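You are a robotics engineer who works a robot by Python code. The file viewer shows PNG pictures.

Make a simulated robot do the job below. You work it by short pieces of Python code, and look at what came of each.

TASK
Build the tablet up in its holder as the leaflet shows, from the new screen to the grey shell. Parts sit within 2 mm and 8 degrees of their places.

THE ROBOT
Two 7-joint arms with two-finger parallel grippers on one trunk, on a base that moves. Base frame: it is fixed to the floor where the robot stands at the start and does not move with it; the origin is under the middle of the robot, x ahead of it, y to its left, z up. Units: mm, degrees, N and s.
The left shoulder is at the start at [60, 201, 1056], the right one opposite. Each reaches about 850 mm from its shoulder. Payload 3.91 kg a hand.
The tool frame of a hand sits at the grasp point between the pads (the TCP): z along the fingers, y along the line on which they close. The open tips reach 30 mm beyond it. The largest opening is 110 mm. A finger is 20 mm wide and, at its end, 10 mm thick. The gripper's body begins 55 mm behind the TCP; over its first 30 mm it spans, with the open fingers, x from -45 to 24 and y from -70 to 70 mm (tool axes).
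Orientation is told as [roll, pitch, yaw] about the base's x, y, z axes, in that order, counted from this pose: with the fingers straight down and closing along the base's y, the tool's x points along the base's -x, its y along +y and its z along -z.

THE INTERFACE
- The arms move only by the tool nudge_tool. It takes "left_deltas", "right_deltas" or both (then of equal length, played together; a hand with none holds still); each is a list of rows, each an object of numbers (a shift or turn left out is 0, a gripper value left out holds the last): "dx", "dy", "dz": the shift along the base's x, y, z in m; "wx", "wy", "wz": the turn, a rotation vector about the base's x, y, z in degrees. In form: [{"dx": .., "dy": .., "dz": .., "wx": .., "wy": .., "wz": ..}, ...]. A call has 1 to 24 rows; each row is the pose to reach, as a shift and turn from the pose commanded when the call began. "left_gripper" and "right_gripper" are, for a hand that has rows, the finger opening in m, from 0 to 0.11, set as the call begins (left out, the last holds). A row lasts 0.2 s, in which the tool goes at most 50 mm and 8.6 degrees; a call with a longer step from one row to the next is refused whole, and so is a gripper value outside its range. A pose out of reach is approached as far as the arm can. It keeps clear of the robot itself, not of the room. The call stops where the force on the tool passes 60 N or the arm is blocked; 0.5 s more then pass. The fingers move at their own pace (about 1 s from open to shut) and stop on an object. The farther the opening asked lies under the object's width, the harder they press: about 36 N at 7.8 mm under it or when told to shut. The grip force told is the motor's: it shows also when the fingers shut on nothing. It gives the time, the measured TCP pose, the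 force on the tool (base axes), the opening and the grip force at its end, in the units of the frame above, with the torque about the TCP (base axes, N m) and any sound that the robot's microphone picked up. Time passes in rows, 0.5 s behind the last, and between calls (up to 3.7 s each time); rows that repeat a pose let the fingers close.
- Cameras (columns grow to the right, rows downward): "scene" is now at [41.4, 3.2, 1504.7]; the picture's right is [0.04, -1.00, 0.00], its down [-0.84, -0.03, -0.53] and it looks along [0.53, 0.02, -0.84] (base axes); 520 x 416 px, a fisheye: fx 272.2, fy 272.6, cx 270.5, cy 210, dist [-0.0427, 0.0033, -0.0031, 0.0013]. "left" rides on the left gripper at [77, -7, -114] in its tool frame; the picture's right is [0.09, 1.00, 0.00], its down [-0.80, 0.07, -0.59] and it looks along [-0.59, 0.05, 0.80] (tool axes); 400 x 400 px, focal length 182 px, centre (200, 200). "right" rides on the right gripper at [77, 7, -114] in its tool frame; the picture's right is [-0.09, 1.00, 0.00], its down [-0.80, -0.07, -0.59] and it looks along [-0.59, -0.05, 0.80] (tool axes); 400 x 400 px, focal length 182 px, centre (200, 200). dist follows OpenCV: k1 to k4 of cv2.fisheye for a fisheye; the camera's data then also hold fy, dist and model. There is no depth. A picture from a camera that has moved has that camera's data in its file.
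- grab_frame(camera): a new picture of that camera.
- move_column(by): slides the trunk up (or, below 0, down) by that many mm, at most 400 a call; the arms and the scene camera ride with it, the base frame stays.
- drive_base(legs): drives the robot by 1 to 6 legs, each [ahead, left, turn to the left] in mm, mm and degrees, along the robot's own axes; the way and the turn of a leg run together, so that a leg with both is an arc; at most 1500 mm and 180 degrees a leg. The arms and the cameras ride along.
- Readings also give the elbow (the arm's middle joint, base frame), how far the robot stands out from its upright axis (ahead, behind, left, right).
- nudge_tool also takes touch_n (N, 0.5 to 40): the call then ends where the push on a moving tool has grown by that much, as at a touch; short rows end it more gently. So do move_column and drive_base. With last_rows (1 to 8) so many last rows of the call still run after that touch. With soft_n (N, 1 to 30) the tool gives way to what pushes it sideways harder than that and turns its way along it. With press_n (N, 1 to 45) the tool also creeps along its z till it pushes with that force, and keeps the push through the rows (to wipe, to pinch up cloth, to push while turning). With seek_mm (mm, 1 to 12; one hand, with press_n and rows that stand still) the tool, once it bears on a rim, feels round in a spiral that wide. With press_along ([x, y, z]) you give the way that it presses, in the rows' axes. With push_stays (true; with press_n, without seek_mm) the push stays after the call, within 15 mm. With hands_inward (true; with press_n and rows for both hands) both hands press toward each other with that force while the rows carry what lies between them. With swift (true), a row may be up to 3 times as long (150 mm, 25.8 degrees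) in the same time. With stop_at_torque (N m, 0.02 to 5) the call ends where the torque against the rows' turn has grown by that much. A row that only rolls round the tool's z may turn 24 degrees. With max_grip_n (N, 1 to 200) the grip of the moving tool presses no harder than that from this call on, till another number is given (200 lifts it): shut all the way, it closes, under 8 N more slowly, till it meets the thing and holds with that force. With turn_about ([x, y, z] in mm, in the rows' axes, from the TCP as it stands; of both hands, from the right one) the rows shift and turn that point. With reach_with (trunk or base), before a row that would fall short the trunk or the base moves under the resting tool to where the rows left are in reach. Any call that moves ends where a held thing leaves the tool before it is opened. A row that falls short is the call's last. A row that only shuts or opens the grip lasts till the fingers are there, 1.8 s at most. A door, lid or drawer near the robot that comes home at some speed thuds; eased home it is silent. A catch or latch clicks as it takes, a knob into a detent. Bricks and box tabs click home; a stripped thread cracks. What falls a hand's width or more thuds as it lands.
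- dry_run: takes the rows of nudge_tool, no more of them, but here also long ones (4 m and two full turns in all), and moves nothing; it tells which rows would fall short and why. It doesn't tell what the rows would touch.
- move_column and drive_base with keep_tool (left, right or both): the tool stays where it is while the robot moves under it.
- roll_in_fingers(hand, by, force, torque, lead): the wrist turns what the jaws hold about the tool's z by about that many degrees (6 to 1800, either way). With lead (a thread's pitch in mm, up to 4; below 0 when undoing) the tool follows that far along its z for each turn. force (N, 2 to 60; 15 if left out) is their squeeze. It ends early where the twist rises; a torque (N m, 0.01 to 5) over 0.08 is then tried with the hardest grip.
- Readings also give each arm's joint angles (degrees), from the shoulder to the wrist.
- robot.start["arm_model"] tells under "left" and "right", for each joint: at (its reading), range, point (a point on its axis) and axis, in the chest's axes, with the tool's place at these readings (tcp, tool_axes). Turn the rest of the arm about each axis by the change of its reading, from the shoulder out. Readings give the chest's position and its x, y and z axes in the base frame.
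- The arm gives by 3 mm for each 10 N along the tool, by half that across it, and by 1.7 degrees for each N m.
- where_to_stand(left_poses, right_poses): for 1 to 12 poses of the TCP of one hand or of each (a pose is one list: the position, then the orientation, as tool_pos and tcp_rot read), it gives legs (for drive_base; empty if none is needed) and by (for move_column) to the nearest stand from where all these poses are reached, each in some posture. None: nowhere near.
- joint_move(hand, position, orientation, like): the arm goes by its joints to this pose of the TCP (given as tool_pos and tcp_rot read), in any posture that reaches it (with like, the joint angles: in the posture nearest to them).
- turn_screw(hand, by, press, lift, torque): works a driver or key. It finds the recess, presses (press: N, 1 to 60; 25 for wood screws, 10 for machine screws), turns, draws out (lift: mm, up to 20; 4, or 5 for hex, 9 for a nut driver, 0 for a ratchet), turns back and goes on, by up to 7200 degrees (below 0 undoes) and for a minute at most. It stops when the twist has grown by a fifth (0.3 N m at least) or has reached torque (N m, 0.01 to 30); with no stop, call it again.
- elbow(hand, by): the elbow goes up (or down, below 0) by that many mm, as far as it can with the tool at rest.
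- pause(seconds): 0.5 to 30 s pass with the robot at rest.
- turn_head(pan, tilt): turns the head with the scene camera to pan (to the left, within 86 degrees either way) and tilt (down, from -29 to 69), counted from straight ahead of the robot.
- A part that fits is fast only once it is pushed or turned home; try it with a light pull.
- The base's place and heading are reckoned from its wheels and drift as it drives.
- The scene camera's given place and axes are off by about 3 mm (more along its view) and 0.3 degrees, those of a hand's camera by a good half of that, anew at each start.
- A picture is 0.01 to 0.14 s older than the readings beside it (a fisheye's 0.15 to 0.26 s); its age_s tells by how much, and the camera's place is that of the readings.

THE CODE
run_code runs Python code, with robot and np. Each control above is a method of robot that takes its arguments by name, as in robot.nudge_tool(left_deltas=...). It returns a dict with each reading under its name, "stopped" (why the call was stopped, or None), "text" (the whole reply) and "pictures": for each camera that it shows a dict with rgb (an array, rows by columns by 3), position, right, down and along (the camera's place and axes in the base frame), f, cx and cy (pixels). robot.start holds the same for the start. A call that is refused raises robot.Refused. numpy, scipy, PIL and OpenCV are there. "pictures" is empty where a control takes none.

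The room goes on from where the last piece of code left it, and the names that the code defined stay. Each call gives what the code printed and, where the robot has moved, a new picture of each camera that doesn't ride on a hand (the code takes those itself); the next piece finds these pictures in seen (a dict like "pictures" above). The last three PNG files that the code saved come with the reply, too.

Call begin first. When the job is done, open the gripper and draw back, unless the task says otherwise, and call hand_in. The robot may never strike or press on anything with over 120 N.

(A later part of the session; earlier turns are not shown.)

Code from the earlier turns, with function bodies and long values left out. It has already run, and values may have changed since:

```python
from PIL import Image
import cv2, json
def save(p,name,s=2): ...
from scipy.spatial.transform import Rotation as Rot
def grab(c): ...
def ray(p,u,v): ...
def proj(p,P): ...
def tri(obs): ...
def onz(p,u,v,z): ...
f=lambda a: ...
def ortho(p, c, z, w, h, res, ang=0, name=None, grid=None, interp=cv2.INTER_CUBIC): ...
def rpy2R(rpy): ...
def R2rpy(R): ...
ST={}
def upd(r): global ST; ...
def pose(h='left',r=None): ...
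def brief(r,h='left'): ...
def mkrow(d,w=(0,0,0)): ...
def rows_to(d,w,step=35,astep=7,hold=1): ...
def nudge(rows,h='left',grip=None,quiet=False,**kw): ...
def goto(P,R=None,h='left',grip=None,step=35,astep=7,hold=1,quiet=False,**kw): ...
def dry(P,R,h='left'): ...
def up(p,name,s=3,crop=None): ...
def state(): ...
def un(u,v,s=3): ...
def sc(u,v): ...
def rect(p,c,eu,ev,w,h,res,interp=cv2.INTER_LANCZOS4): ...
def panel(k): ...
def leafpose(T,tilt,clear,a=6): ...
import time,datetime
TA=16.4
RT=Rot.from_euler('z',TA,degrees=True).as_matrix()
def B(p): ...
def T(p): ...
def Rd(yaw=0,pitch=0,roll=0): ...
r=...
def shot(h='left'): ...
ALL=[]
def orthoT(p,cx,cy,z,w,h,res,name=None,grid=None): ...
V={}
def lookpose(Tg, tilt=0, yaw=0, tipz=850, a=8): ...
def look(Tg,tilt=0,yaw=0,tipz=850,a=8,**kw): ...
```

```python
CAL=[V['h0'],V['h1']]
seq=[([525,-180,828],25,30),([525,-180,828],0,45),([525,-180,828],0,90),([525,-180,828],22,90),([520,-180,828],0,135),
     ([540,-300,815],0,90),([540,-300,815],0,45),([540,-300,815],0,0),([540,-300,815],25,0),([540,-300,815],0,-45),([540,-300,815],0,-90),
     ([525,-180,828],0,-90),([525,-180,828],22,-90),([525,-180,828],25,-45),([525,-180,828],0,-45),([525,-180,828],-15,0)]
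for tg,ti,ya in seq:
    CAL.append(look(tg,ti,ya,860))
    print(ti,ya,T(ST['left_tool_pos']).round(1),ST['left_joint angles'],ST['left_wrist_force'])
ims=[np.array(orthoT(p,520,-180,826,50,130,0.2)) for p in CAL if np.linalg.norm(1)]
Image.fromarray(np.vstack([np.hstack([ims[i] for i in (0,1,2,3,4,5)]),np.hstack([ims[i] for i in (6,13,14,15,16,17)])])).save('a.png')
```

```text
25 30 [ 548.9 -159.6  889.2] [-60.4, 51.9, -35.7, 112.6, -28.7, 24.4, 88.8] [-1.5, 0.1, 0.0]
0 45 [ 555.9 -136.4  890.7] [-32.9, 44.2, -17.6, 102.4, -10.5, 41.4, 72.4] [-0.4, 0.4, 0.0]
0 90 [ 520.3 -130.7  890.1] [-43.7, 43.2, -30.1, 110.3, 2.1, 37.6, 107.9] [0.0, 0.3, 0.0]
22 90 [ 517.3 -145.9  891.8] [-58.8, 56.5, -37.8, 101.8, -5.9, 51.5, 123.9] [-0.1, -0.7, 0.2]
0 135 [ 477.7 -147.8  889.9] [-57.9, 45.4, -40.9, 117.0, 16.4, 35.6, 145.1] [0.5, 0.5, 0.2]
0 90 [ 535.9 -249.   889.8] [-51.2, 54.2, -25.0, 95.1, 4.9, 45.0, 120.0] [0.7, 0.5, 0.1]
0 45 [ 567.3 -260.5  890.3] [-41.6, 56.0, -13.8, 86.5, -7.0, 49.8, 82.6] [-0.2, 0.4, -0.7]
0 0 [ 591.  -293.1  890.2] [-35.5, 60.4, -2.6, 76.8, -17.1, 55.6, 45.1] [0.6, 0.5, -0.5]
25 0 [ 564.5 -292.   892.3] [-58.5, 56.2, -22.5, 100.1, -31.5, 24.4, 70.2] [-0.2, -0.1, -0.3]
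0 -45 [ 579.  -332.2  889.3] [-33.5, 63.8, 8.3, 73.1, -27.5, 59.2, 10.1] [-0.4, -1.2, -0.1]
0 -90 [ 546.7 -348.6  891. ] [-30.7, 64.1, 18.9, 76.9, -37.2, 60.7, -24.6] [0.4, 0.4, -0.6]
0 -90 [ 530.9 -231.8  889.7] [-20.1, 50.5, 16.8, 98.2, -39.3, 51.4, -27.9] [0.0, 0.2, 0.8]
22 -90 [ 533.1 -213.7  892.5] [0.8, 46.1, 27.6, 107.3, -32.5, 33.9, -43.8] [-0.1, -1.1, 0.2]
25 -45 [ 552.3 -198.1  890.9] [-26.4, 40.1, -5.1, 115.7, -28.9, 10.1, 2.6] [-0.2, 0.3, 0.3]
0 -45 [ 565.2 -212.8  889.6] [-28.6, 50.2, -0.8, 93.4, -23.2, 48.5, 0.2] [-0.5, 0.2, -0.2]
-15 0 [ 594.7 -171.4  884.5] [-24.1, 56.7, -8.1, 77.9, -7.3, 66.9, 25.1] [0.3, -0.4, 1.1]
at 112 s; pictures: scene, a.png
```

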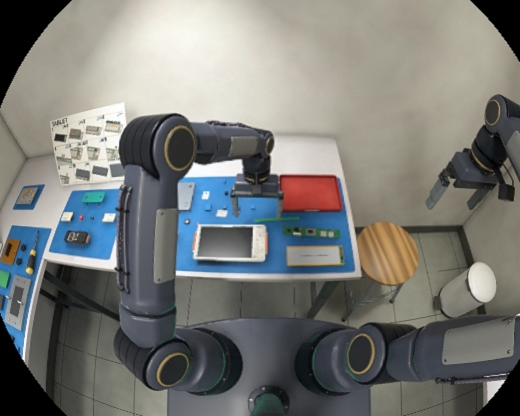

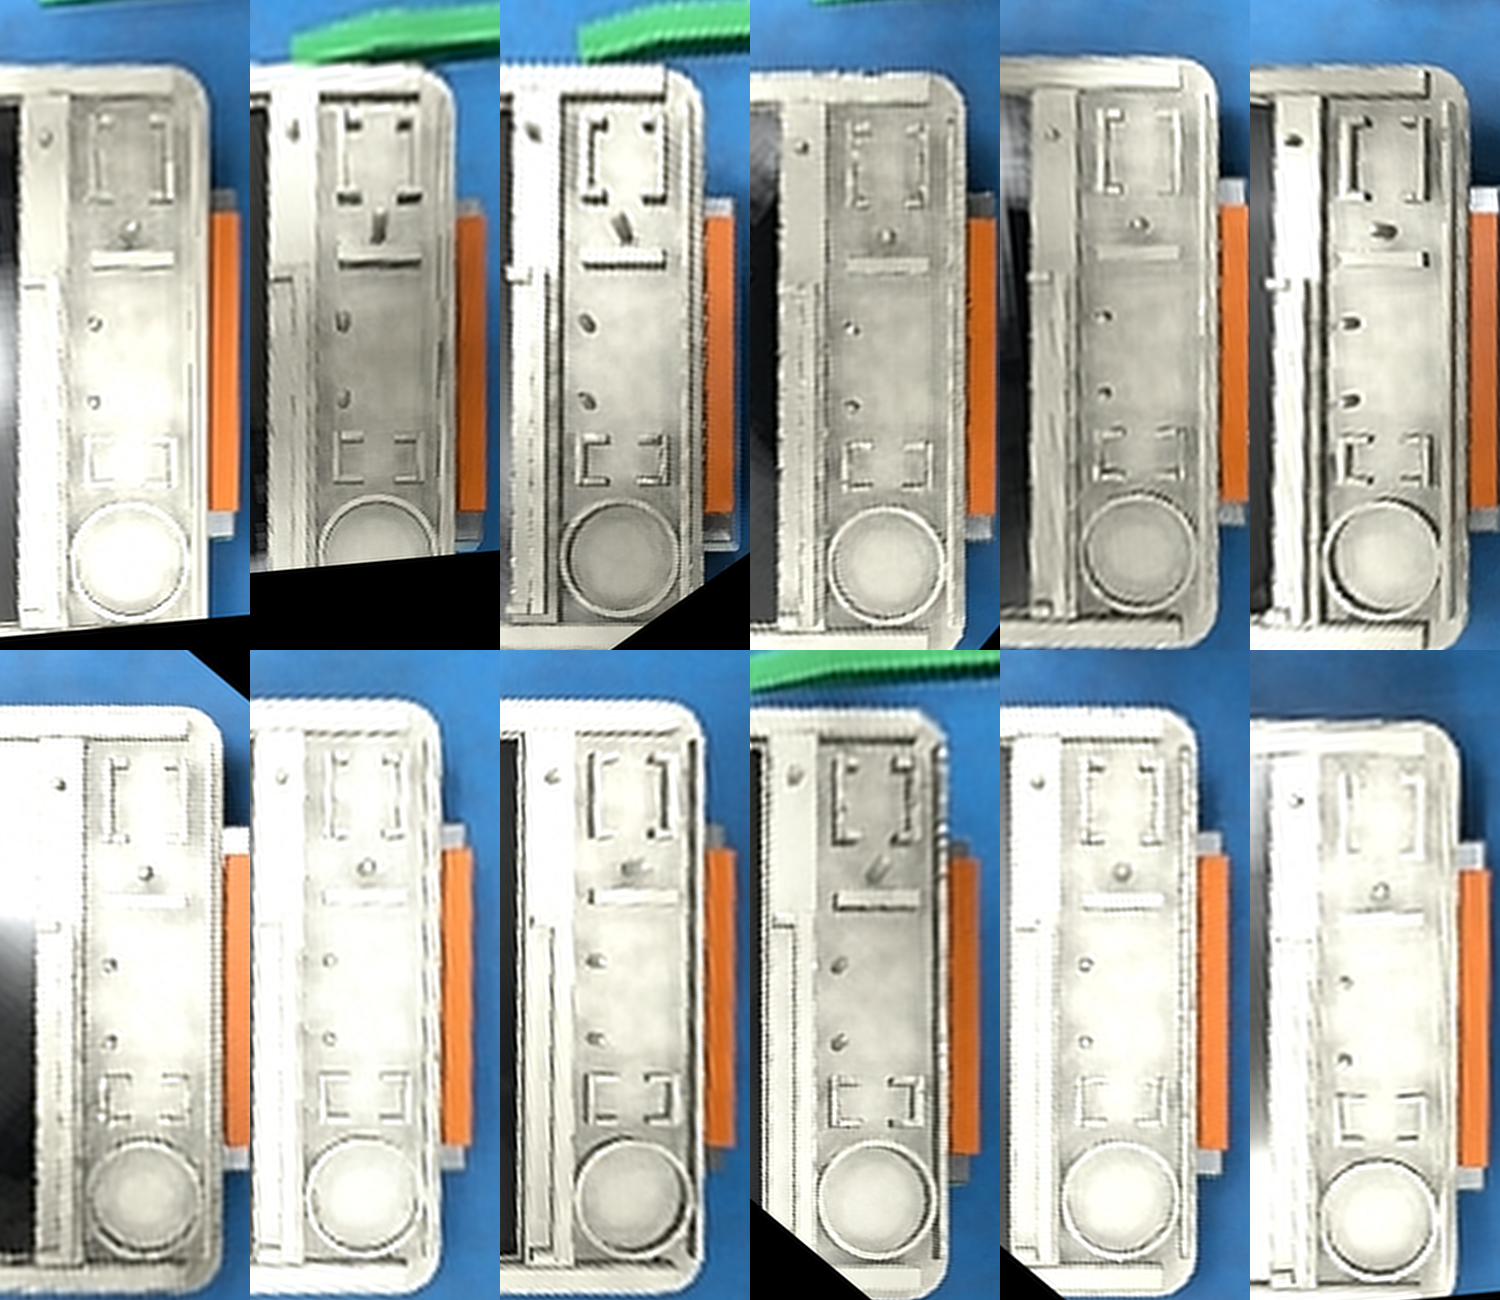

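```python
from scipy.optimize import least_squares
from scipy.sparse import lil_matrix
poly=np.array([(0,0),(1200,0),(1200,600),(1020,590),(900,700),(820,745),(780,735),(775,670),(825,570),(370,540),(425,640),(405,705),(360,700),(300,650),(200,530),(0,500)])
MASK=np.full((400,400),255,np.uint8); cv2.fillPoly(MASK,[np.round(399-poly/3).astype(np.int32)],0); MASK[:2]=0;MASK[:,:2]=0;MASK[:,-2:]=0
def camR(p):
    M=np.stack([p['right'],p['down'],p['along']],1); u,_,vt=np.linalg.svd(M); return u@vt
# check reported camera vs reported tcp
for p in CAL[:8]:
    R=rpy2R(p['rpy']); print((R.T@(p['position']-p['tcp'])).round(2),Rot.from_matrix(R.T@camR(p)).as_rotvec(degrees=True).round(2))
def gridT(x0,x1,y0,y1,z,res):
    xs=np.arange(x1,x0,-res); ys=np.arange(y1,y0,-res)
    X,Y=np.meshgrid(xs,ys,indexing='ij')
    return np.stack([X,Y,np.full_like(X,z)],-1)
def warp(p,G,interp=cv2.INTER_CUBIC,mask=MASK):
    uv=proj(p,G@RT.T).astype(np.float32)
    return cv2.remap(p['rgb'],uv[...,0],uv[...,1],interp),cv2.remap(mask,uv[...,0],uv[...,1],cv2.INTER_NEAREST)>0
def subpix(r):
    _,mx,_,(j,i)=cv2.minMaxLoc(r)
    if i in(0,r.shape[0]-1) or j in(0,r.shape[1]-1): return None
    a=r[i-1:i+2,j-1:j+2].astype(float)
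    g=np.array([a[2,1]-a[0,1],a[1,2]-a[1,0]])/2
    H=np.array([[a[2,1]-2*a[1,1]+a[0,1],(a[2,2]-a[2,0]-a[0,2]+a[0,0])/4],[0,a[1,2]-2*a[1,1]+a[1,0]]]);H[1,0]=H[0,1]
    ev=np.linalg.eigvalsh(H)
    if ev[1]>-1e-4: return None
    d=-np.linalg.solve(H,g)
    if abs(d).max()>1: return None
    return i+d[0],j+d[1],mx,ev
def tracks(views,regions,refs,res=0.3,hw=14,sr=14,thr=0.82,n=40):
    TR=[]
    for (x0,x1,y0,y1,z) in regions:
        G=gridT(x0-10,x1+10,y0-10,y1+10,z,res)
        W=[warp(p,G) for p in views]
        g=[cv2.GaussianBlur(w[0].astype(np.float32),(0,0),1.3) for w in W]
        cov=[w[1].mean() for w in W]
        dist=[np.linalg.norm(p['position']-B(G.mean((0,1)))) for p in views]
        order=np.argsort([-c/d for c,d in zip(cov,dist)])[:refs]
        for r in order:
            m=cv2.erode(W[r][1].astype(np.uint8),np.ones((2*hw+3,2*hw+3),np.uint8)); e=int(10/res); m[:e]=0;m[-e:]=0;m[:,:e]=0;m[:,-e:]=0
            cs=cv2.goodFeaturesToTrack(g[r].mean(2),n,0.02,14,mask=m,blockSize=9)
            if cs is None: continue
            for j,i in cs[:,0].astype(int):
                t=g[r][i-hw:i+hw+1,j-hw:j+hw+1]; ob=[(r,*proj(views[r],B(G[i,j])))]
                for k in range(len(views)):
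                    if k==r: continue
                    sl=np.s_[i-hw-sr:i+hw+sr+1,j-hw-sr:j+hw+sr+1]
                    if not W[k][1][sl].all(): continue
                    s=subpix(cv2.matchTemplate(g[k][sl],t,cv2.TM_CCOEFF_NORMED))
                    if s is None or s[2]<thr or s[3][1]/s[3][0]<0.2: continue
                    Pt=G[i,j]+np.array([-(s[0]-sr)*res,-(s[1]-sr)*res,0])
                    ob.append((k,*proj(views[k],B(Pt))))
                if len(ob)>=4: TR.append((B(G[i,j]),ob))
    return TR
views=CAL+[V['b'],V['c']]
REG=[(520,580,-410,-230,816),(430,510,-420,-230,816),(455,575,-205,-155,826),(590,680,-160,-40,812)]
TR=tracks(views,REG,3)
print(len(TR),sum(len(t[1]) for t in TR),np.bincount([o[0] for t in TR for o in t[1]]))
```

```text
[  77.17   -7.86 -115.91] [-29.42 -26.84  81.73]
[  78.87   -7.91 -114.43] [-29.27 -26.93  81.74]
[  77.94   -5.14 -115.68] [-29.47 -26.99  81.86]
[  78.43   -7.68 -113.5 ] [-29.53 -26.8   81.72]
[  75.51   -6.38 -114.79] [-29.52 -26.96  81.8 ]
[  77.05   -5.73 -114.13] [-29.42 -26.99  81.81]
[  75.48   -6.15 -113.92] [-29.48 -27.    81.81]
[  77.83   -4.14 -114.3 ] [-29.32 -27.14  81.86]
111 695 [55 42 32 24 11 23 12  6 52 64 65 64 15 26 27 19 32 54  9 63]
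at 112 s; pictures: none, as the robot has not moved
```

```python
def BA(views,TR,sp=0.3,sa=0.07,he0=None,fixhe=False,verbose=True):
    nv=len(views); nt=len(TR)
    C0=np.array([p.get('rawpos',p['position']) for p in views]); Rc0=np.array([p['rawR'] if 'rawR' in p else camR(p) for p in views])
    ti=np.array([i for i,t in enumerate(TR) for o in t[1]]); vi=np.array([o[0] for t in TR for o in t[1]]); uv=np.array([o[1:] for t in TR for o in t[1]])
    x0=np.r_[np.zeros(7) if he0 is None else he0,np.zeros(6*nv),np.array([t[0] for t in TR]).ravel()]
    hp=x0[:7].copy(); hs=np.array([3,3,3,.5,.5,.5,1.0])*(1e-3 if fixhe else 1)
    def res(x):
        he=x[:7]; dv=x[7:7+6*nv].reshape(nv,6); X=x[7+6*nv:].reshape(nt,3)
        Rc=Rot.from_rotvec(dv[:,3:],degrees=True).as_matrix()@Rc0@Rot.from_rotvec(he[3:6],degrees=True).as_matrix()
        C=C0+Rc0@he[:3]+dv[:,:3]
        q=np.einsum('nji,nj->ni',Rc[vi],X[ti]-C[vi]); f=181.9+he[6]
        e=(q[:,:2]/q[:,2:]*f+199.5-uv)/0.3
        e=e/np.sqrt(np.sqrt(1+(e**2).sum(1,keepdims=True)/4))
        return np.r_[e.ravel(),(dv/np.array([sp]*3+[sa]*3)).ravel(),(he-hp)/hs]
    S=lil_matrix((2*len(ti)+6*nv+7,len(x0)),dtype=int)
    for k in range(len(ti)):
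        for a in (0,1):
            S[2*k+a,:7]=1; S[2*k+a,7+6*vi[k]:13+6*vi[k]]=1; S[2*k+a,7+6*nv+3*ti[k]:10+6*nv+3*ti[k]]=1
    for k in range(6*nv): S[2*len(ti)+k,7+k]=1
    for k in range(7): S[2*len(ti)+6*nv+k,k]=1
    from scipy.optimize._numdiff import approx_derivative,group_columns
    import scipy.sparse as sp_, scipy.sparse.linalg as sl
    S=S.tocsr(); gr=group_columns(S); x=x0.copy()
    for it in range(25):
        r=res(x); J=approx_derivative(res,x,method='2-point',abs_step=1e-4,sparsity=(S,gr)).tocsc()
        H=(J.T@J+1e-4*sp_.eye(len(x))).tocsc(); dx=-sl.spsolve(H,J.T@r); x=x+dx
        if abs(dx[:7+6*nv]).max()<2e-3: break
    r=res(x); e=r[:2*len(ti)].reshape(-1,2)*0.3
    if verbose:
        cov=sl.spsolve(H,np.eye(len(x))[:,:7])[:7]
        print('it',it,'he',x[:7].round(2),'+-',np.sqrt(np.diag(cov)).round(2),'rms px',np.sqrt((e**2).mean()).round(3),'med',np.median(abs(e)).round(3))
    return x[:7],x[7:7+6*nv].reshape(nv,6),x[7+6*nv:].reshape(nt,3)
he,dv,X=BA(views,TR,0.5,0.1)
np.set_printoptions(suppress=True,linewidth=160)
print(dv.round(2))
XT=X@RT
for (x0,x1,y0,y1,z) in REG:
    m=(XT[:,0]>x0)&(XT[:,0]<x1)&(XT[:,1]>y0)&(XT[:,1]<y1); print((x0,x1,y0,y1),np.sort(XT[m,2]).round(1))
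```

```text
it 12 he [-1.27  0.66  1.32 -0.28 -0.13 -0.13  0.23] +- [0.27 0.51 0.56 0.07 0.09 0.08 0.27] rms px 0.154 med 0.058
[[-0.25  0.6  -0.68  0.05  0.08 -0.09]
 [ 0.14  0.42  0.01  0.05 -0.01  0.01]
 [ 0.73 -0.52 -0.34 -0.07  0.01  0.  ]
 [ 0.09  0.46  0.68  0.06 -0.03 -0.1 ]
 [-0.76 -0.56 -0.06 -0.08  0.09  0.04]
 [ 0.17  0.    0.04 -0.02 -0.05 -0.01]
 [ 0.43  0.3   0.93  0.03 -0.03 -0.01]
 [ 0.18  0.61  0.03  0.08 -0.03 -0.04]
 [-0.33 -0.35 -0.07 -0.05  0.02  0.1 ]
 [-0.25 -0.45 -1.28  0.    0.04 -0.08]
 [-0.61 -0.46 -0.11 -0.04  0.08 -0.  ]
 [ 0.13  0.32 -0.35 -0.01 -0.02 -0.08]
 [-0.53 -0.01  1.12 -0.07  0.04 -0.03]
 [ 0.46 -0.86 -0.31 -0.07 -0.03 -0.06]
 [ 0.09 -0.01 -0.57  0.05 -0.02  0.06]
 [ 0.44 -0.24 -0.1  -0.01  0.01  0.02]
 [-0.74  0.17  0.9  -0.03  0.06  0.01]
 [-0.35  0.66  0.1   0.08  0.02  0.14]
 [ 0.03 -0.16  0.13 -0.04 -0.01  0.02]
 [ 0.95  0.09 -0.06  0.05 -0.16  0.06]]
(520, 580, -410, -230) [811.  811.2 811.2 811.3 811.3 811.3 811.3 811.3 811.3 811.3 811.3 811.4 811.4 811.4 811.4 811.4 811.4 811.4 811.4 811.4 811.4 811.4 811.4 811.4 811.5 811.5
 811.6 811.6 811.6 811.6 811.7 811.8 811.8 811.8 811.9 812.  812.  812.1 812.2 812.4 812.4 812.5 812.5 812.5 812.5 812.5 812.6 812.6 812.6 812.6 812.6 812.7
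 812.7 812.7 812.7 812.7 812.8 812.8 812.9 812.9 812.9 812.9 813.  813. ]
(430, 510, -420, -230) [812.8 812.9 813.4 813.4 813.8]
(455, 575, -205, -155) [825.2 825.5 826.1 826.6 828.2 828.3 828.6 828.9 829.  829.  829.  829.  829.1 829.1 829.8 829.8 829.9 830.  830.  830.1 830.3 830.3 830.5 830.8 831.9 831.9
 831.9 832.3]
(590, 680, -160, -40) [804.8 805.5 805.6 805.8 805.9 806.1 807.6 808.9 809.6 810.2]
at 112 s; pictures: none, as the robot has not moved
```

```python
goto(B([590,-295,880]),Rd()); 
TS=[]
for i in range(5):
    p=shot(); TS.append(p); print(ST['t'],T(ST['left_tool_pos']).round(2),ST['left_tcp_rot'],T(p['position']).round(2))
    state()
steps=[(1,0,0),(1,0,0),(-1,0,0),(-1,0,0),(0,.5,0),(0,.5,0),(0,-.5,0),(0,-.5,0),(0,0,-5),(0,0,5),(0,0,0),(0,0,0)]
cum=np.zeros(3)
for s in steps:
    cum+=s
    nudge([mkrow(B(s))]*3,quiet=True); a=T(ST['left_tool_pos']); upd(robot.pause(seconds=1)); p=shot(); TS.append(p)
    print(cum,a.round(2),T(ST['left_tool_pos']).round(2),ST['left_tcp_rot'],T(p['position']).round(2))
```

```text
t=114 pos [648.3, -115.5, 881.3] rot [0.0, -0.2, 16.5] F [-0.3, 0.8, 0.7] T [-0.01, 0.02, -0.02] open 109.9 grip 0.1 stop=None left joints allow a turn about the tool's z of: [240.0, -170.0]
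114.0 [ 589.31 -293.84  881.3 ] [0.0, -0.2, 16.5] [ 510.2  -301.62  996.1 ]
114.5 [ 589.06 -293.98  881.4 ] [-0.1, -0.2, 16.5] [ 510.01 -301.57  996.3 ]
115.0 [ 589.06 -293.98  881.5 ] [-0.1, -0.2, 16.5] [ 510.01 -301.57  996.3 ]
115.5 [ 589.06 -293.98  881.5 ] [-0.1, -0.2, 16.5] [ 510.01 -301.57  996.3 ]
116.0 [ 589.06 -293.98  881.4 ] [-0.1, -0.2, 16.5] [ 510.01 -301.57  996.3 ]
[1. 0. 0.] [ 589.46 -294.41  881.2 ] [ 589.68 -294.37  881.4 ] [-0.1, -0.2, 16.5] [ 511.93 -301.4   996.7 ]
[2. 0. 0.] [ 591.02 -294.76  881.1 ] [ 590.93 -294.73  881.2 ] [-0.1, -0.2, 16.5] [ 513.78 -300.07  994.9 ]
[1. 0. 0.] [ 590.9  -294.83  881.2 ] [ 590.9  -294.83  881.2 ] [-0.1, -0.2, 16.5] [ 513.78 -300.07  994.9 ]
[0. 0. 0.] [ 590.01 -295.72  881.5 ] [ 590.01 -295.72  881.5 ] [-0.1, -0.2, 16.5] [ 512.18 -301.27  995.8 ]
[0.  0.5 0. ] [ 589.85 -295.56  881.7 ] [ 589.85 -295.56  881.7 ] [-0.1, -0.2, 16.5] [ 512.01 -301.11  996.  ]
[0. 1. 0.] [ 588.99 -293.54  880.9 ] [ 588.96 -293.63  880.9 ] [-0.1, -0.2, 16.5] [ 511.3  -301.42  996.4 ]
[0.  0.5 0. ] [ 588.84 -295.79  882.5 ] [ 588.97 -295.72  882.5 ] [-0.1, -0.2, 16.5] [ 510.06 -301.37  996.6 ]
[0. 0. 0.] [ 588.36 -295.65  882.2 ] [ 588.36 -295.65  882.2 ] [-0.1, -0.2, 16.5] [ 510.85 -302.96  995.6 ]
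[ 0.  0. -5.] [ 589.54 -294.85  878.1 ] [ 589.51 -294.94  878.2 ] [-0.1, -0.2, 16.5] [ 511.56 -301.61  992.3 ]
[0. 0. 0.] [ 589.32 -296.66  881.7 ] [ 589.35 -296.56  881.7 ] [-0.1, -0.2, 16.5] [ 509.9  -302.27  995.4 ]
[0. 0. 0.] [ 589.35 -296.56  881.7 ] [ 589.32 -296.66  881.7 ] [-0.1, -0.2, 16.5] [ 509.9  -302.27  995.4 ]
[0. 0. 0.] [ 589.32 -296.66  881.7 ] [ 589.35 -296.56  881.7 ] [-0.1, -0.2, 16.5] [ 509.9  -302.27  995.4 ]
at 137 s; pictures: scene
```

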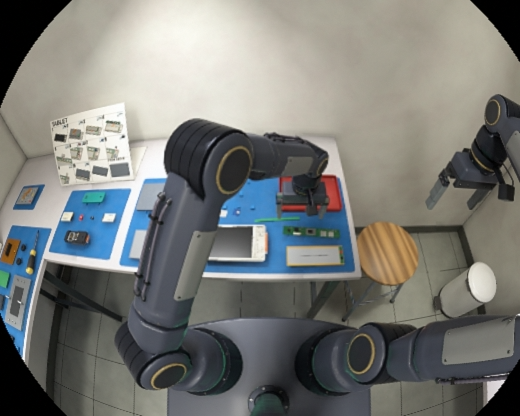

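```python
G=gridT(520,580,-400,-240,811.5,0.25)
uv=proj(TS[4],G@RT.T).astype(np.float32)
def wg(p,uv): return cv2.GaussianBlur(cv2.remap(p['rgb'],uv[...,0],uv[...,1],cv2.INTER_CUBIC).astype(np.float32).mean(2),(0,0),2)
ref=wg(TS[4],uv); mk=warp(TS[4],G)[1].astype(np.uint8); mk=cv2.erode(mk,np.ones((25,25),np.uint8))
for p in TS:
    out=[]
    for u in (uv,proj(p,G@RT.T).astype(np.float32)):
        M=np.eye(2,3,dtype=np.float32)
        try:
            cc,M=cv2.findTransformECC(ref,wg(p,u),M,cv2.MOTION_TRANSLATION,(3,100,1e-6),mk,1); out.append((M[::-1,2]*.25).round(2))
        except Exception as e: out.append(None)
    print('true shift',out[0],' left after readings',out[1])
```

```text
true shift [0.1  0.15]  left after readings [-0.12 -0.07]
true shift [-0.04 -0.05]  left after readings [-0.05 -0.03]
true shift [ 0.01 -0.01]  left after readings [0.   0.01]
true shift [ 0.01 -0.  ]  left after readings [ 0.01 -0.  ]
true shift [-0.  0.]  left after readings [-0.  0.]
true shift [ 1.52 -0.28]  left after readings [-0.19 -0.58]
true shift [ 2.19 -0.07]  left after readings [-0.86 -1.44]
true shift [ 2.17 -0.08]  left after readings [-0.86 -1.45]
true shift [ 1.08 -0.97]  left after readings [-0.57 -1.27]
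true shift [ 1.   -0.86]  left after readings [-0.52 -1.3 ]
true shift [0.91 0.24]  left after readings [0.04 0.44]
true shift [-0.12 -0.61]  left after readings [ 0.05 -0.88]
true shift [ 0.77 -1.5 ]  left after readings [0.16 0.19]
true shift [-0.5  -1.01]  left after readings [-0.81 -0.91]
true shift [ 0.25 -2.46]  left after readings [ 1.06 -1.5 ]
true shift [ 0.24 -2.47]  left after readings [ 1.07 -1.51]
true shift [ 0.25 -2.47]  left after readings [ 1.08 -1.5 ]
at 137 s; pictures: none, as the robot has not moved
```

```python
HE=he.copy()
def calib(p,he=None,dv=None):
    he=HE if he is None else he
    if 'rawpos' not in p: p['rawpos']=np.array(p['position'],float); p['rawR']=camR(p)
    Rc=p['rawR']@Rot.from_rotvec(he[3:6],degrees=True).as_matrix(); C=p['rawpos']+p['rawR']@he[:3]
    if dv is not None: Rc=Rot.from_rotvec(dv[3:],degrees=True).as_matrix()@Rc; C=C+dv[:3]
    setcam(p,C,Rc); p['f']=181.9+he[6]; p['cx']=p['cy']=199.5
    return p
def setcam(p,C,Rc):
    p['position']=np.array(C,float); p['right'],p['down'],p['along']=Rc[:,0].copy(),Rc[:,1].copy(),Rc[:,2].copy()
for p,d in zip(views,dv): calib(p,HE,d)
# nominal mount from the mean of all readings
P0=[p for p in ALL]
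for p in P0:
    if 'rawpos' not in p: calib(p)
mo=np.array([rpy2R(p['rpy']).T@(p['rawpos']-p['tcp']) for p in P0]); print(mo.mean(0),mo.std(0))
mr=Rot.from_matrix([rpy2R(p['rpy']).T@p['rawR'] for p in P0]); Rm0=mr.mean().as_matrix(); print(Rm0.round(4),(mr*mr.mean().inv()).as_rotvec(degrees=True).std(0))
tm0=np.array([77.,-7,-114])
def mount(): return tm0+Rm0@HE[:3],Rm0@Rot.from_rotvec(HE[3:6],degrees=True).as_matrix()
def tcp_of(p):
    t,Rm=mount(); R=camR(p)@Rm.T; return p['position']-R@t,R
def feat(im):
    a=im.astype(np.float32); return cv2.GaussianBlur(a,(0,0),1.2)-cv2.GaussianBlur(a,(0,0),8)
def patch(p,Xb,hw,res,mask=None):
    k=np.arange(hw,-hw-1,-1)*res
    G=T(Xb)+np.stack(np.broadcast_arrays(k[:,None],k[None,:],0*k[:,None]),-1)
    return warp(p,G,mask=p.get('mask',MASK) if mask is None else mask)
def locate(p,MAP,res=0.3,hw=14,srs=(12,5),thr=0.7,sp=0.8,sa=0.12,verbose=False):
    C0=p.get('C0',p['position']).copy(); R0_=p.get('R0',camR(p)).copy(); p['C0']=C0;p['R0']=R0_
    for sr in srs:
        Xs=[];U=[];Wt=[]
        for Xb,refs in MAP:
            c=proj(p,Xb)
            if not(5<c[0]<395 and 5<c[1]<260): continue
            im,m=patch(p,Xb,hw+sr,res)
            if not m[sr-2:-sr+2,sr-2:-sr+2].all(): continue
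            d=Xb-p['position']; d/=np.linalg.norm(d)
            best=max(refs,key=lambda r:r[0]@d)
            s=subpix(cv2.matchTemplate(feat(im),best[1],cv2.TM_CCOEFF_NORMED))
            if s is None or s[2]<thr or s[3][1]/s[3][0]<0.12: continue
            Xs.append(Xb);U.append(proj(p,Xb+B([-(s[0]-sr)*res,-(s[1]-sr)*res,0])));Wt.append(s[2])
        if len(Xs)<4: p['nloc']=0; return None
        Xs=np.array(Xs);U=np.array(U)
        def rs(x,raw=False):
            Rc=Rot.from_rotvec(x[3:],degrees=True).as_matrix()@R0_
            q=(Xs-C0-x[:3])@Rc; e=q[:,:2]/q[:,2:]*p['f']+199.5-U
            if raw: return e
            e=e/0.25; e=e/np.sqrt(np.sqrt(1+(e**2).sum(1,keepdims=True)/2))
            return np.r_[e.ravel(),x[:3]/sp,x[3:]/sa]
        x=least_squares(rs,np.zeros(6)).x
        setcam(p,C0+x[:3],Rot.from_rotvec(x[3:],degrees=True).as_matrix()@R0_)
    e=np.linalg.norm(rs(x,True),axis=1); p['nloc']=len(Xs); p['eloc']=np.median(e)
    if verbose: print('  loc n',len(Xs),'med px %.2f'%np.median(e),'corr',x.round(2))
    return x
def mkmap(views,TR,X,res=0.3,hw=14):
    M=[]
    for (x0,ob),Xb in zip(TR,X):
        refs=[]
        for k,u,v in ob:
            p=views[k]
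            if np.linalg.norm(proj(p,Xb)-[u,v])>0.5: continue
            im,m=patch(p,Xb,hw+8,res)
            d=Xb-p['position']; d/=np.linalg.norm(d)
            refs.append((d,feat(im)[8:-8,8:-8].copy()))
        if len(refs)>=3: M.append((Xb,refs))
    return M
MAP=mkmap(views,TR,X); print(len(MAP))
for p in TS:
    locate(p,MAP); t,R=tcp_of(p); print(p['nloc'],round(p['eloc'],2),T(t).round(2),R2rpy(RT.T@R).round(2),'read',T(p['tcp']).round(2))
```

```text
[  77.73579034   -6.80084414 -114.54695855] [1.03701861 1.08661952 0.8603119 ]
[[ 0.0879 -0.8004 -0.593 ]
 [ 0.9961  0.0702  0.053 ]
 [-0.0008 -0.5953  0.8035]] [0.0998806  0.08176706 0.075439  ]
110
99 0.13 [ 587.95 -294.34  882.21] [-0.   -0.39  0.09] read [ 589.31 -293.84  881.3 ]
98 0.13 [ 587.8  -294.45  882.26] [-0.08 -0.36  0.06] read [ 589.06 -293.98  881.4 ]
98 0.14 [ 587.82 -294.39  882.33] [-0.08 -0.38  0.07] read [ 589.06 -293.98  881.5 ]
98 0.13 [ 587.82 -294.38  882.31] [-0.09 -0.37  0.07] read [ 589.06 -293.98  881.5 ]
98 0.13 [ 587.82 -294.38  882.3 ] [-0.08 -0.37  0.07] read [ 589.06 -293.98  881.4 ]
97 0.12 [ 589.3  -294.72  882.7 ] [-0.05 -0.32  0.06] read [ 589.68 -294.37  881.4 ]
97 0.13 [ 590.22 -294.54  881.89] [-0.07 -0.29  0.06] read [ 590.93 -294.73  881.2 ]
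98 0.12 [ 590.22 -294.56  881.88] [-0.07 -0.28  0.07] read [ 590.9  -294.83  881.2 ]
99 0.13 [ 589.04 -295.39  882.11] [-0.08 -0.3   0.06] read [ 590.01 -295.72  881.5 ]
97 0.14 [ 588.92 -295.26  882.32] [-0.08 -0.3   0.07] read [ 589.85 -295.56  881.7 ]
98 0.12 [ 588.76 -294.16  882.51] [-0.07 -0.32  0.06] read [ 588.96 -293.63  880.9 ]
99 0.13 [ 587.62 -295.02  882.72] [-0.06 -0.33  0.07] read [ 588.97 -295.72  882.5 ]
97 0.12 [ 588.4  -295.87  882.96] [-0.08 -0.39  0.06] read [ 588.36 -295.65  882.2 ]
97 0.13 [ 588.38 -295.76  878.13] [-0.09 -0.32  0.06] read [ 589.51 -294.94  878.2 ]
98 0.15 [ 588.11 -296.85  882.39] [-0.09 -0.33  0.06] read [ 589.35 -296.56  881.7 ]
97 0.14 [ 588.09 -296.86  882.41] [-0.09 -0.34  0.06] read [ 589.32 -296.66  881.7 ]
98 0.15 [ 588.11 -296.84  882.4 ] [-0.09 -0.33  0.06] read [ 589.35 -296.56  881.7 ]
at 137 s; pictures: none, as the robot has not moved
```

```python
def fix(MAP_=None,pause=0.6,show=True,tag=''):
    if pause: upd(robot.pause(seconds=pause))
    p=calib(shot()); x=locate(p,MAP if MAP_ is None else MAP_)
    t,R=tcp_of(p); p['t']=T(t); p['R']=R
    if show: print(tag,'n',p['nloc'],'e %.2f'%p.get('eloc',0),'vis',T(t).round(2),R2rpy(RT.T@R).round(2),'read',T(p['tcp']).round(1))
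    return p
fix()
for by in (-5,-2,-1,-10,1,17):
    upd(robot.move_column(by=by)); fix(tag='col %g'%by); print('    ',ST['left_joint angles'],ST['chest position'])
nudge([mkrow((0,0,0))]*3,grip=100,quiet=True); fix(tag='grip100')
nudge([mkrow((0,0,0))]*3,grip=110,quiet=True); fix(tag='grip110')
upd(robot.move_column(by=-5,touch_n=3)); fix(tag='col touch -5')
nudge([mkrow((0,0,0))]*3,grip=110,quiet=True); fix(tag='zero')
upd(robot.move_column(by=5)); fix(tag='col 5')
```

```text
n 98 e 0.15 vis [ 588.11 -296.85  882.41] [-0.09 -0.34  0.06] read [ 589.3 -296.6  881.7]
col -5 n 99 e 0.14 vis [ 587.94 -296.74  877.38] [-0.08 -0.34  0.07] read [ 588.6 -295.8  876.7]
     [-39.7, 61.8, -9.0, 77.1, -10.9, 53.1, 41.9] [167.0, -168.7, 1053.1]
col -2 n 97 e 0.14 vis [ 587.89 -296.65  875.48] [-0.07 -0.3   0.07] read [ 589.8 -295.8  874.6]
     [-39.8, 61.6, -9.0, 77.1, -10.8, 53.4, 41.9] [165.9, -167.6, 1049.3]
col -1 n 96 e 0.12 vis [ 587.74 -297.58  874.66] [-0.06 -0.33  0.07] read [ 588.9 -298.3  874.6]
     [-39.8, 61.7, -9.0, 77.0, -10.8, 53.3, 42.0] [165.9, -167.6, 1049.3]
col -10 n 93 e 0.12 vis [ 588.26 -297.04  864.52] [-0.08 -0.35  0.06] read [ 589.1 -296.5  863.9]
     [-39.6, 61.8, -8.8, 77.0, -11.1, 53.2, 42.0] [165.4, -168.1, 1039.2]
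col 1 n 93 e 0.14 vis [ 588.19 -296.95  865.69] [-0.06 -0.29  0.07] read [ 589.9 -297.2  865.2]
     [-39.6, 61.6, -8.8, 77.0, -11.1, 53.4, 42.0] [165.4, -168.1, 1039.2]
col 17 n 98 e 0.14 vis [ 587.87 -296.81  882.91] [-0.07 -0.32  0.07] read [ 588.5 -296.5  882.7]
     [-39.8, 61.5, -9.0, 77.1, -10.8, 53.4, 41.9] [166.1, -168.2, 1055.4]
grip100 n 97 e 0.14 vis [ 587.76 -296.71  883.09] [-0.02 -0.26  0.08] read [ 588.5 -296.4  882.9]
grip110 n 96 e 0.12 vis [ 587.63 -296.66  882.3 ] [ 0.06 -0.22  0.06] read [ 588.3 -296.3  882.1]
col touch -5 n 97 e 0.14 vis [ 588.3  -297.24  877.76] [ 0.03 -0.21  0.06] read [ 589.2 -298.   877.1]
zero n 97 e 0.15 vis [ 588.34 -297.28  877.79] [ 0.04 -0.21  0.06] read [ 589.3 -298.   877.1]
col 5 n 97 e 0.13 vis [ 588.32 -297.13  882.56] [ 0.07 -0.16  0.08] read [ 590.4 -296.3  882.9]
at 153 s; pictures: scene
```

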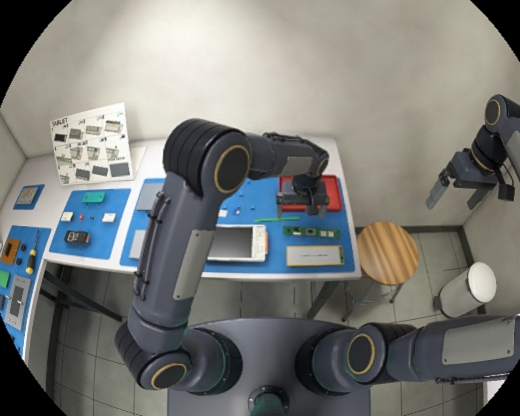

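```python
rng=np.random.default_rng(0)
def test(kind,n=10):
    p0=fix(show=False); cum=np.zeros(3); prev=p0['t']; E=[]
    for i in range(n):
        s=np.r_[rng.uniform(-1,1,2)*1.0,0]-cum*0.3
        if kind=='one': nudge([mkrow(B(s))],quiet=True)
        if kind=='ramp': nudge([mkrow(B(s*(k+1)/8)) for k in range(8)],quiet=True)
        if kind=='hold': nudge([mkrow(B(s))]*10,quiet=True)
        if kind=='touch': nudge([mkrow(B(s))]*2,quiet=True,touch_n=5)
        if kind=='lift': nudge([mkrow(B(s+[0,0,6])),mkrow(B(s+[0,0,4])),mkrow(B(s+[0,0,2])),mkrow(B(s+[0,0,1])),mkrow(B(s))],quiet=True)
        cum+=s; p=fix(show=False); E.append(np.r_[s[:2],p['t']-prev-s,p['t']-p0['t']-cum,T(p['tcp'])-p['t']]); prev=p['t']
    E=np.array(E); print(kind); print(E.round(2)); print('step err sd',E[:,2:5].std(0).round(2),'cum sd',E[:,5:8].std(0).round(2))
for k in ('one','ramp','hold','touch','lift'): test(k)
```

```text
one
[[ 0.27 -0.46 -0.29  0.44 -0.   -0.29  0.44 -0.    2.06  0.79  0.34]
 [-1.   -0.83 -0.26 -0.03  0.51 -0.54  0.41  0.5   0.98 -0.26  0.03]
 [ 0.84  1.21  0.47 -0.08 -0.59 -0.07  0.33 -0.08  1.41 -0.77 -0.58]
 [ 0.18  0.48 -0.27  0.69  0.21 -0.34  1.02  0.12  0.29 -0.02 -0.09]
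 [-0.    0.75 -0.01 -0.77  0.01 -0.35  0.25  0.13  0.3   0.01 -0.09]
 [ 0.54 -1.34 -0.56  1.35 -0.   -0.91  1.6   0.13  0.32 -0.01 -0.09]
 [ 0.46 -0.88  0.44 -0.31 -0.68 -0.47  1.29 -0.55  1.07  0.07 -0.51]
 [ 0.07 -0.33 -0.06  0.29  0.03 -0.53  1.58 -0.52  1.06  0.11 -0.54]
 [ 0.32  0.5  -0.33 -0.48 -0.02 -0.86  1.09 -0.54  1.07  0.09 -0.52]
 [-0.91  0.11  0.75 -0.01  1.3  -0.11  1.08  0.75  0.85  0.11 -1.02]]
step err sd [0.4  0.58 0.52] cum sd [0.27 0.49 0.42]
ramp
[[-0.94 -0.75 -0.56 -1.06 -0.05 -0.56 -1.06 -0.05  1.38  1.13 -0.87]
 [ 0.62  0.52  0.24  0.44 -0.26 -0.32 -0.62 -0.31  0.28  0.45 -0.11]
 [ 0.33 -0.16  0.59  0.29  0.19  0.27 -0.33 -0.12  0.42  0.01 -0.4 ]
 [ 0.99  1.08 -0.28  0.25 -0.71 -0.02 -0.08 -0.83  2.39  1.75 -0.5 ]
 [ 0.07  0.1  -0.06 -0.08  0.   -0.08 -0.16 -0.83  2.41  1.83 -0.5 ]
 [ 0.06 -0.46  0.79 -0.29  0.53  0.71 -0.45 -0.3   1.05  0.85 -0.82]
 [-1.07  0.35 -1.38 -0.11 -0.43 -0.66 -0.56 -0.72  1.8   1.22 -1.2 ]
 [ 0.03 -0.58 -0.03  0.57 -0.04 -0.69  0.   -0.76  1.79  1.23 -1.16]
 [-0.06  0.75  0.57 -1.27  0.95 -0.12 -1.27  0.19  1.72  0.79  0.19]
 [ 0.86 -0.54 -0.36  1.06 -1.12 -0.47 -0.21 -0.94  1.84 -0.44 -0.38]]
step err sd [0.61 0.68 0.56] cum sd [0.42 0.4  0.38]
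hold
[[ 0.14 -0.36 -0.14  0.33 -0.02 -0.14  0.33 -0.02  1.79 -0.41 -0.3 ]
 [ 0.15 -0.22  0.8  -0.69  0.19  0.66 -0.36  0.17  1.83  0.31 -1.19]
 [-0.3   0.95 -0.84  0.18  1.23 -0.18 -0.17  1.4   0.57 -0.85  0.08]
 [-0.54  0.13  0.56 -0.12 -0.01  0.39 -0.3   1.39  0.58 -0.76  0.09]
 [-0.67  0.51  0.45 -0.35 -0.76  0.84 -0.65  0.63  0.9   0.5  -0.55]
 [ 0.94 -0.83 -0.95  0.83  0.   -0.11  0.19  0.63  0.91  0.5  -0.56]
 [ 0.84 -0.94  0.3  -0.99 -0.48  0.19 -0.8   0.15  1.57  0.75 -1.18]
 [-0.49 -0.48 -0.8   0.63 -0.7  -0.61 -0.17 -0.55  1.55  1.09 -1.17]
 [-0.12  0.96  0.13 -0.95  0.   -0.49 -1.13 -0.55  1.54  1.09 -1.18]
 [-0.52 -0.82  0.43  0.93  1.26 -0.06 -0.19  0.71  1.3   0.86 -0.34]]
step err sd [0.61 0.68 0.66] cum sd [0.45 0.42 0.65]
touch
[[-0.19 -0.6  -0.91 -0.32 -0.81 -0.91 -0.32 -0.81  1.63  0.22 -1.23]
 [-0.76  0.34  0.77 -0.34 -0.   -0.14 -0.66 -0.81  1.62  0.22 -1.22]
 [-0.12  0.42  0.02  0.75 -0.8  -0.13  0.09 -1.61  1.98  0.64 -1.02]
 [-0.28  0.84 -0.94  0.32  0.3  -1.06  0.41 -1.31  1.17  0.39  0.18]
 [ 0.14 -1.09  0.75  0.21  0.15 -0.31  0.62 -1.16  0.67  0.43 -0.98]
 [ 0.62  0.88  0.28 -0.14  0.66 -0.04  0.48 -0.5   1.87  1.15 -0.93]
 [ 0.06  0.67  0.81 -0.54  0.26  0.77 -0.06 -0.24  2.09  0.81  0.51]
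 [ 0.16 -0.59 -0.15  0.6   0.03  0.61  0.54 -0.21  2.11  0.89  0.48]
 [ 0.35  0.73 -0.35 -0.73 -0.01  0.26 -0.19 -0.22  2.08  0.8   0.48]
 [ 0.9  -0.56 -0.89  0.55  0.01 -0.63  0.36 -0.21  2.17  0.78  0.47]]
step err sd [0.67 0.49 0.44] cum sd [0.57 0.4  0.49]
lift
[[ 0.52 -0.01  0.52 -0.76  0.74  0.52 -0.76  0.74  1.39  0.63 -0.57]
 [-0.1   0.57 -0.59 -0.02 -0.21 -0.07 -0.78  0.54  1.7   0.92 -0.76]
 [-0.3   0.3   0.5   0.58 -0.66  0.43 -0.2  -0.12  1.6  -0.3  -1.5 ]
 [ 0.39  0.6   0.21  0.14  0.32  0.64 -0.07  0.2   0.38  0.39 -1.62]
 [-0.92  0.02  0.13 -0.63 -1.12  0.77 -0.7  -0.92  0.18 -0.27 -1.1 ]
 [ 0.98  0.49  0.86 -0.06  0.76  1.63 -0.76 -0.16  1.04 -0.35  0.14]
 [-1.14  0.13 -0.51  0.87 -0.32  1.12  0.11 -0.48  2.88  0.36 -0.94]
 [ 1.13  0.28 -0.96 -0.85 -1.02  0.16 -0.74 -1.5   0.67 -0.34  0.37]
 [-0.87  0.23  0.36  0.06  1.18  0.52 -0.68 -0.31  1.26  1.44  0.49]
 [ 0.87 -0.14 -0.51  0.89  1.27  0.01  0.21  0.95  1.91  1.64 -0.58]]
step err sd [0.57 0.6  0.84] cum sd [0.49 0.38 0.72]
at 248 s; pictures: scene
```

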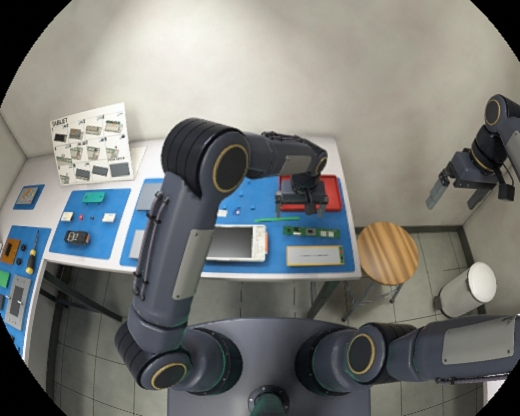

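```python
def look(Tg,tilt=0,yaw=0,tipz=850,a=8,**kw):
    P,R=lookpose(Tg,tilt,yaw,tipz,a); goto(P,R,quiet=True,**kw)
    if ST['stopped']: brief(ST)
    upd(robot.pause(seconds=0.6))
    p=calib(shot()); p['tag']=(tuple(Tg),tilt,yaw); return p
t0=time.time()
C2=[]
goto(B([590,-250,900]),Rd(),quiet=True)
seq=[([545,-180,828],35,0,852,4),([490,-180,828],35,0,852,4),([545,-180,828],35,45,852,4),([490,-180,828],35,50,852,4),([545,-180,828],30,90,852,4),([490,-180,828],30,90,852,4),
 ([515,-90,828],0,90,860,8),([515,0,828],0,90,862,8),([515,0,828],25,60,865,8),([545,0,828],30,0,855,4),([480,0,828],30,0,855,4),([515,0,828],0,0,858,8),([515,-85,828],0,0,870,8),
 ([555,-85,828],35,0,852,4),([470,-85,828],35,0,852,4),([545,-10,828],30,-45,858,4),([515,0,828],25,-90,858,8),([515,-90,828],0,-90,860,8),([545,-180,828],35,-80,852,4),([490,-180,828],35,-80,852,4),([520,-180,828],35,-35,852,4)]
for tg,ti,ya,tz,a in seq:
    C2.append(look(tg,ti,ya,tz,a)); print(ti,ya,T(ST['left_tool_pos']).round(1),ST['left_joint angles'],ST['left_wrist_force'])
print(time.time()-t0)
def sheet(ps,name,cols=4,s=1,crop=(0,0,400,230)):
    ims=[np.array(Image.fromarray(p['rgb']).crop(crop).rotate(180).resize(((crop[2]-crop[0])*s,(crop[3]-crop[1])*s),Image.LANCZOS)) for p in ps]
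    while len(ims)%cols: ims.append(ims[0]*0)
    Image.fromarray(np.vstack([np.hstack(ims[i:i+cols]) for i in range(0,len(ims),cols)])).save(name)
sheet(C2,'a.png')
```

```text
35 0 [ 589.6 -174.6  883.5] [-63.5, 58.1, -45.3, 116.0, -26.1, -2.4, 61.0] [0.5, -0.7, 0.8]
35 0 [ 532.9 -171.4  881.7] [-73.9, 59.4, -49.4, 126.0, -21.2, -7.5, 62.8] [1.0, 0.3, 0.7]
35 45 [ 572.1 -145.   881.8] [-72.0, 69.5, -53.0, 107.1, -3.0, 26.5, 84.5] [0.0, 0.3, 0.1]
35 50 [ 515.1 -140.   881.7] [-79.9, 68.6, -53.7, 115.4, 0.3, 27.3, 89.8] [0.2, 0.5, 0.8]
30 90 [ 536.8 -134.   883. ] [-68.5, 73.4, -57.1, 96.6, 13.3, 56.3, 107.7] [-0.7, -0.2, -0.6]
30 90 [ 486.7 -132.1  882.5] [-75.3, 71.1, -56.6, 106.3, 14.3, 52.9, 109.5] [0.1, -0.3, 0.0]
0 90 [505.1 -40.2 892.3] [-47.1, 41.8, -50.3, 117.5, 18.8, 35.8, 78.8] [-0.6, -0.5, 0.1]
0 90 [509.4  52.8 891. ] [-33.7, 36.9, -52.1, 116.1, 15.2, 35.8, 67.0] [-0.1, -0.8, -0.2]
25 60 [521.3  24.5 894.8] [-57.0, 51.0, -61.4, 123.1, -0.1, 19.0, 68.2] [-0.6, 0.2, -0.6]
30 0 [589.5   9.9 887.2] [-28.8, 36.7, -37.5, 122.0, -32.6, -4.2, 30.9] [0.2, 0.3, -0.5]
30 0 [521.4   7.  884.2] [-39.9, 36.2, -49.4, 135.2, -31.9, -14.1, 31.3] [0.5, -0.2, -0.4]
0 0 [568.2   4.9 888.6] [-7.1, 35.4, -8.6, 104.7, -22.8, 42.2, 17.4] [0.3, -0.6, 0.8]
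0 0 [565.1 -80.1 899. ] [-18.0, 39.0, -7.3, 102.9, -21.6, 44.9, 28.1] [-0.3, 1.3, -0.1]
35 0 [603.6 -74.  885.8] [-50.4, 51.4, -48.9, 120.9, -34.4, -11.7, 53.6] [-0.8, 0.1, -0.1]
35 0 [513.8 -78.3 880. ] [-64.4, 54.7, -56.2, 137.7, -25.6, -23.0, 52.3] [0.0, -0.1, 0.1]
30 -45 [579.3 -34.8 891.1] [-30.7, 40.3, -46.9, 117.3, -104.7, -32.3, 61.7] [0.2, -0.8, -0.2]
25 -90 [521.7 -30.6 888. ] [-28.6, 40.7, -48.2, 113.6, -132.3, -49.4, 41.9] [-0.7, 0.2, 0.2]
0 -90 [ 522.2 -143.2  889.8] [-63.5, 58.6, -57.7, 109.1, -140.3, -46.0, 78.5] [-0.2, 0.4, 0.6]
35 -80 [ 559.4 -226.   881.8] [-39.8, 51.1, -33.2, 108.0, -107.6, -39.2, 54.7] [-0.8, 0.1, 0.1]
35 -80 [ 503.5 -222.   880.3] [-41.3, 46.0, -30.1, 119.6, -100.2, -32.8, 45.6] [0.5, -0.1, 0.6]
35 -35 [ 561.5 -201.2  884.7] [-51.4, 48.9, -35.5, 121.4, -49.0, -16.9, 42.7] [0.5, 0.4, -0.1]
63.590059995651245
at 305 s; pictures: scene, a.png
```

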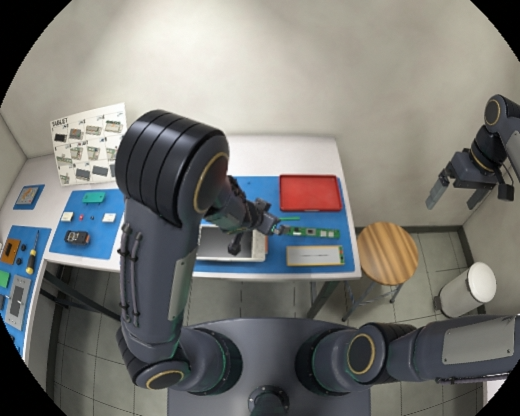

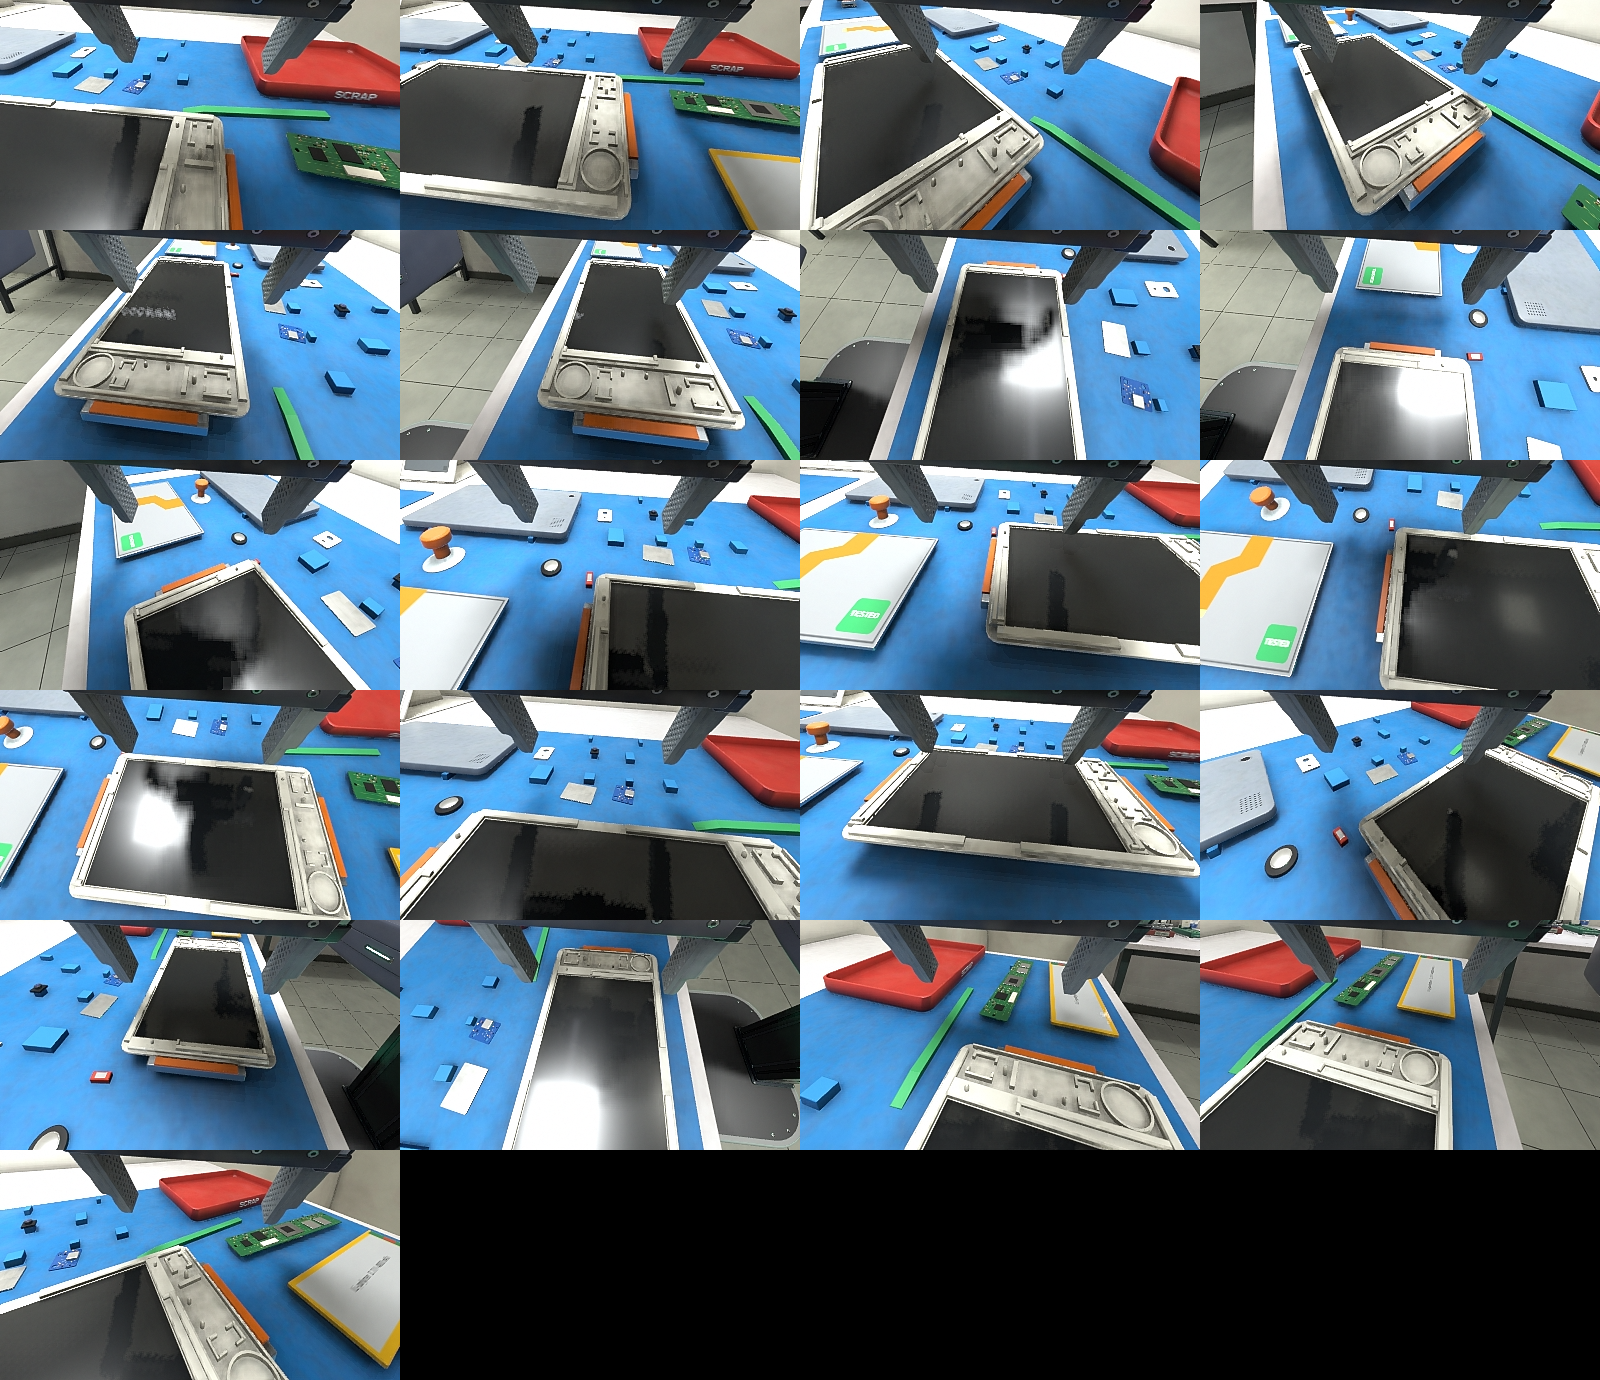

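```python
up(C2[4],'a.png',6,(120,0,370,130)); up(C2[3],'b.png',6,(110,0,320,200)); up(C2[14],'c.png',4,(0,20,400,200))
```

```text
at 305 s; pictures: a.png, b.png, c.png
```

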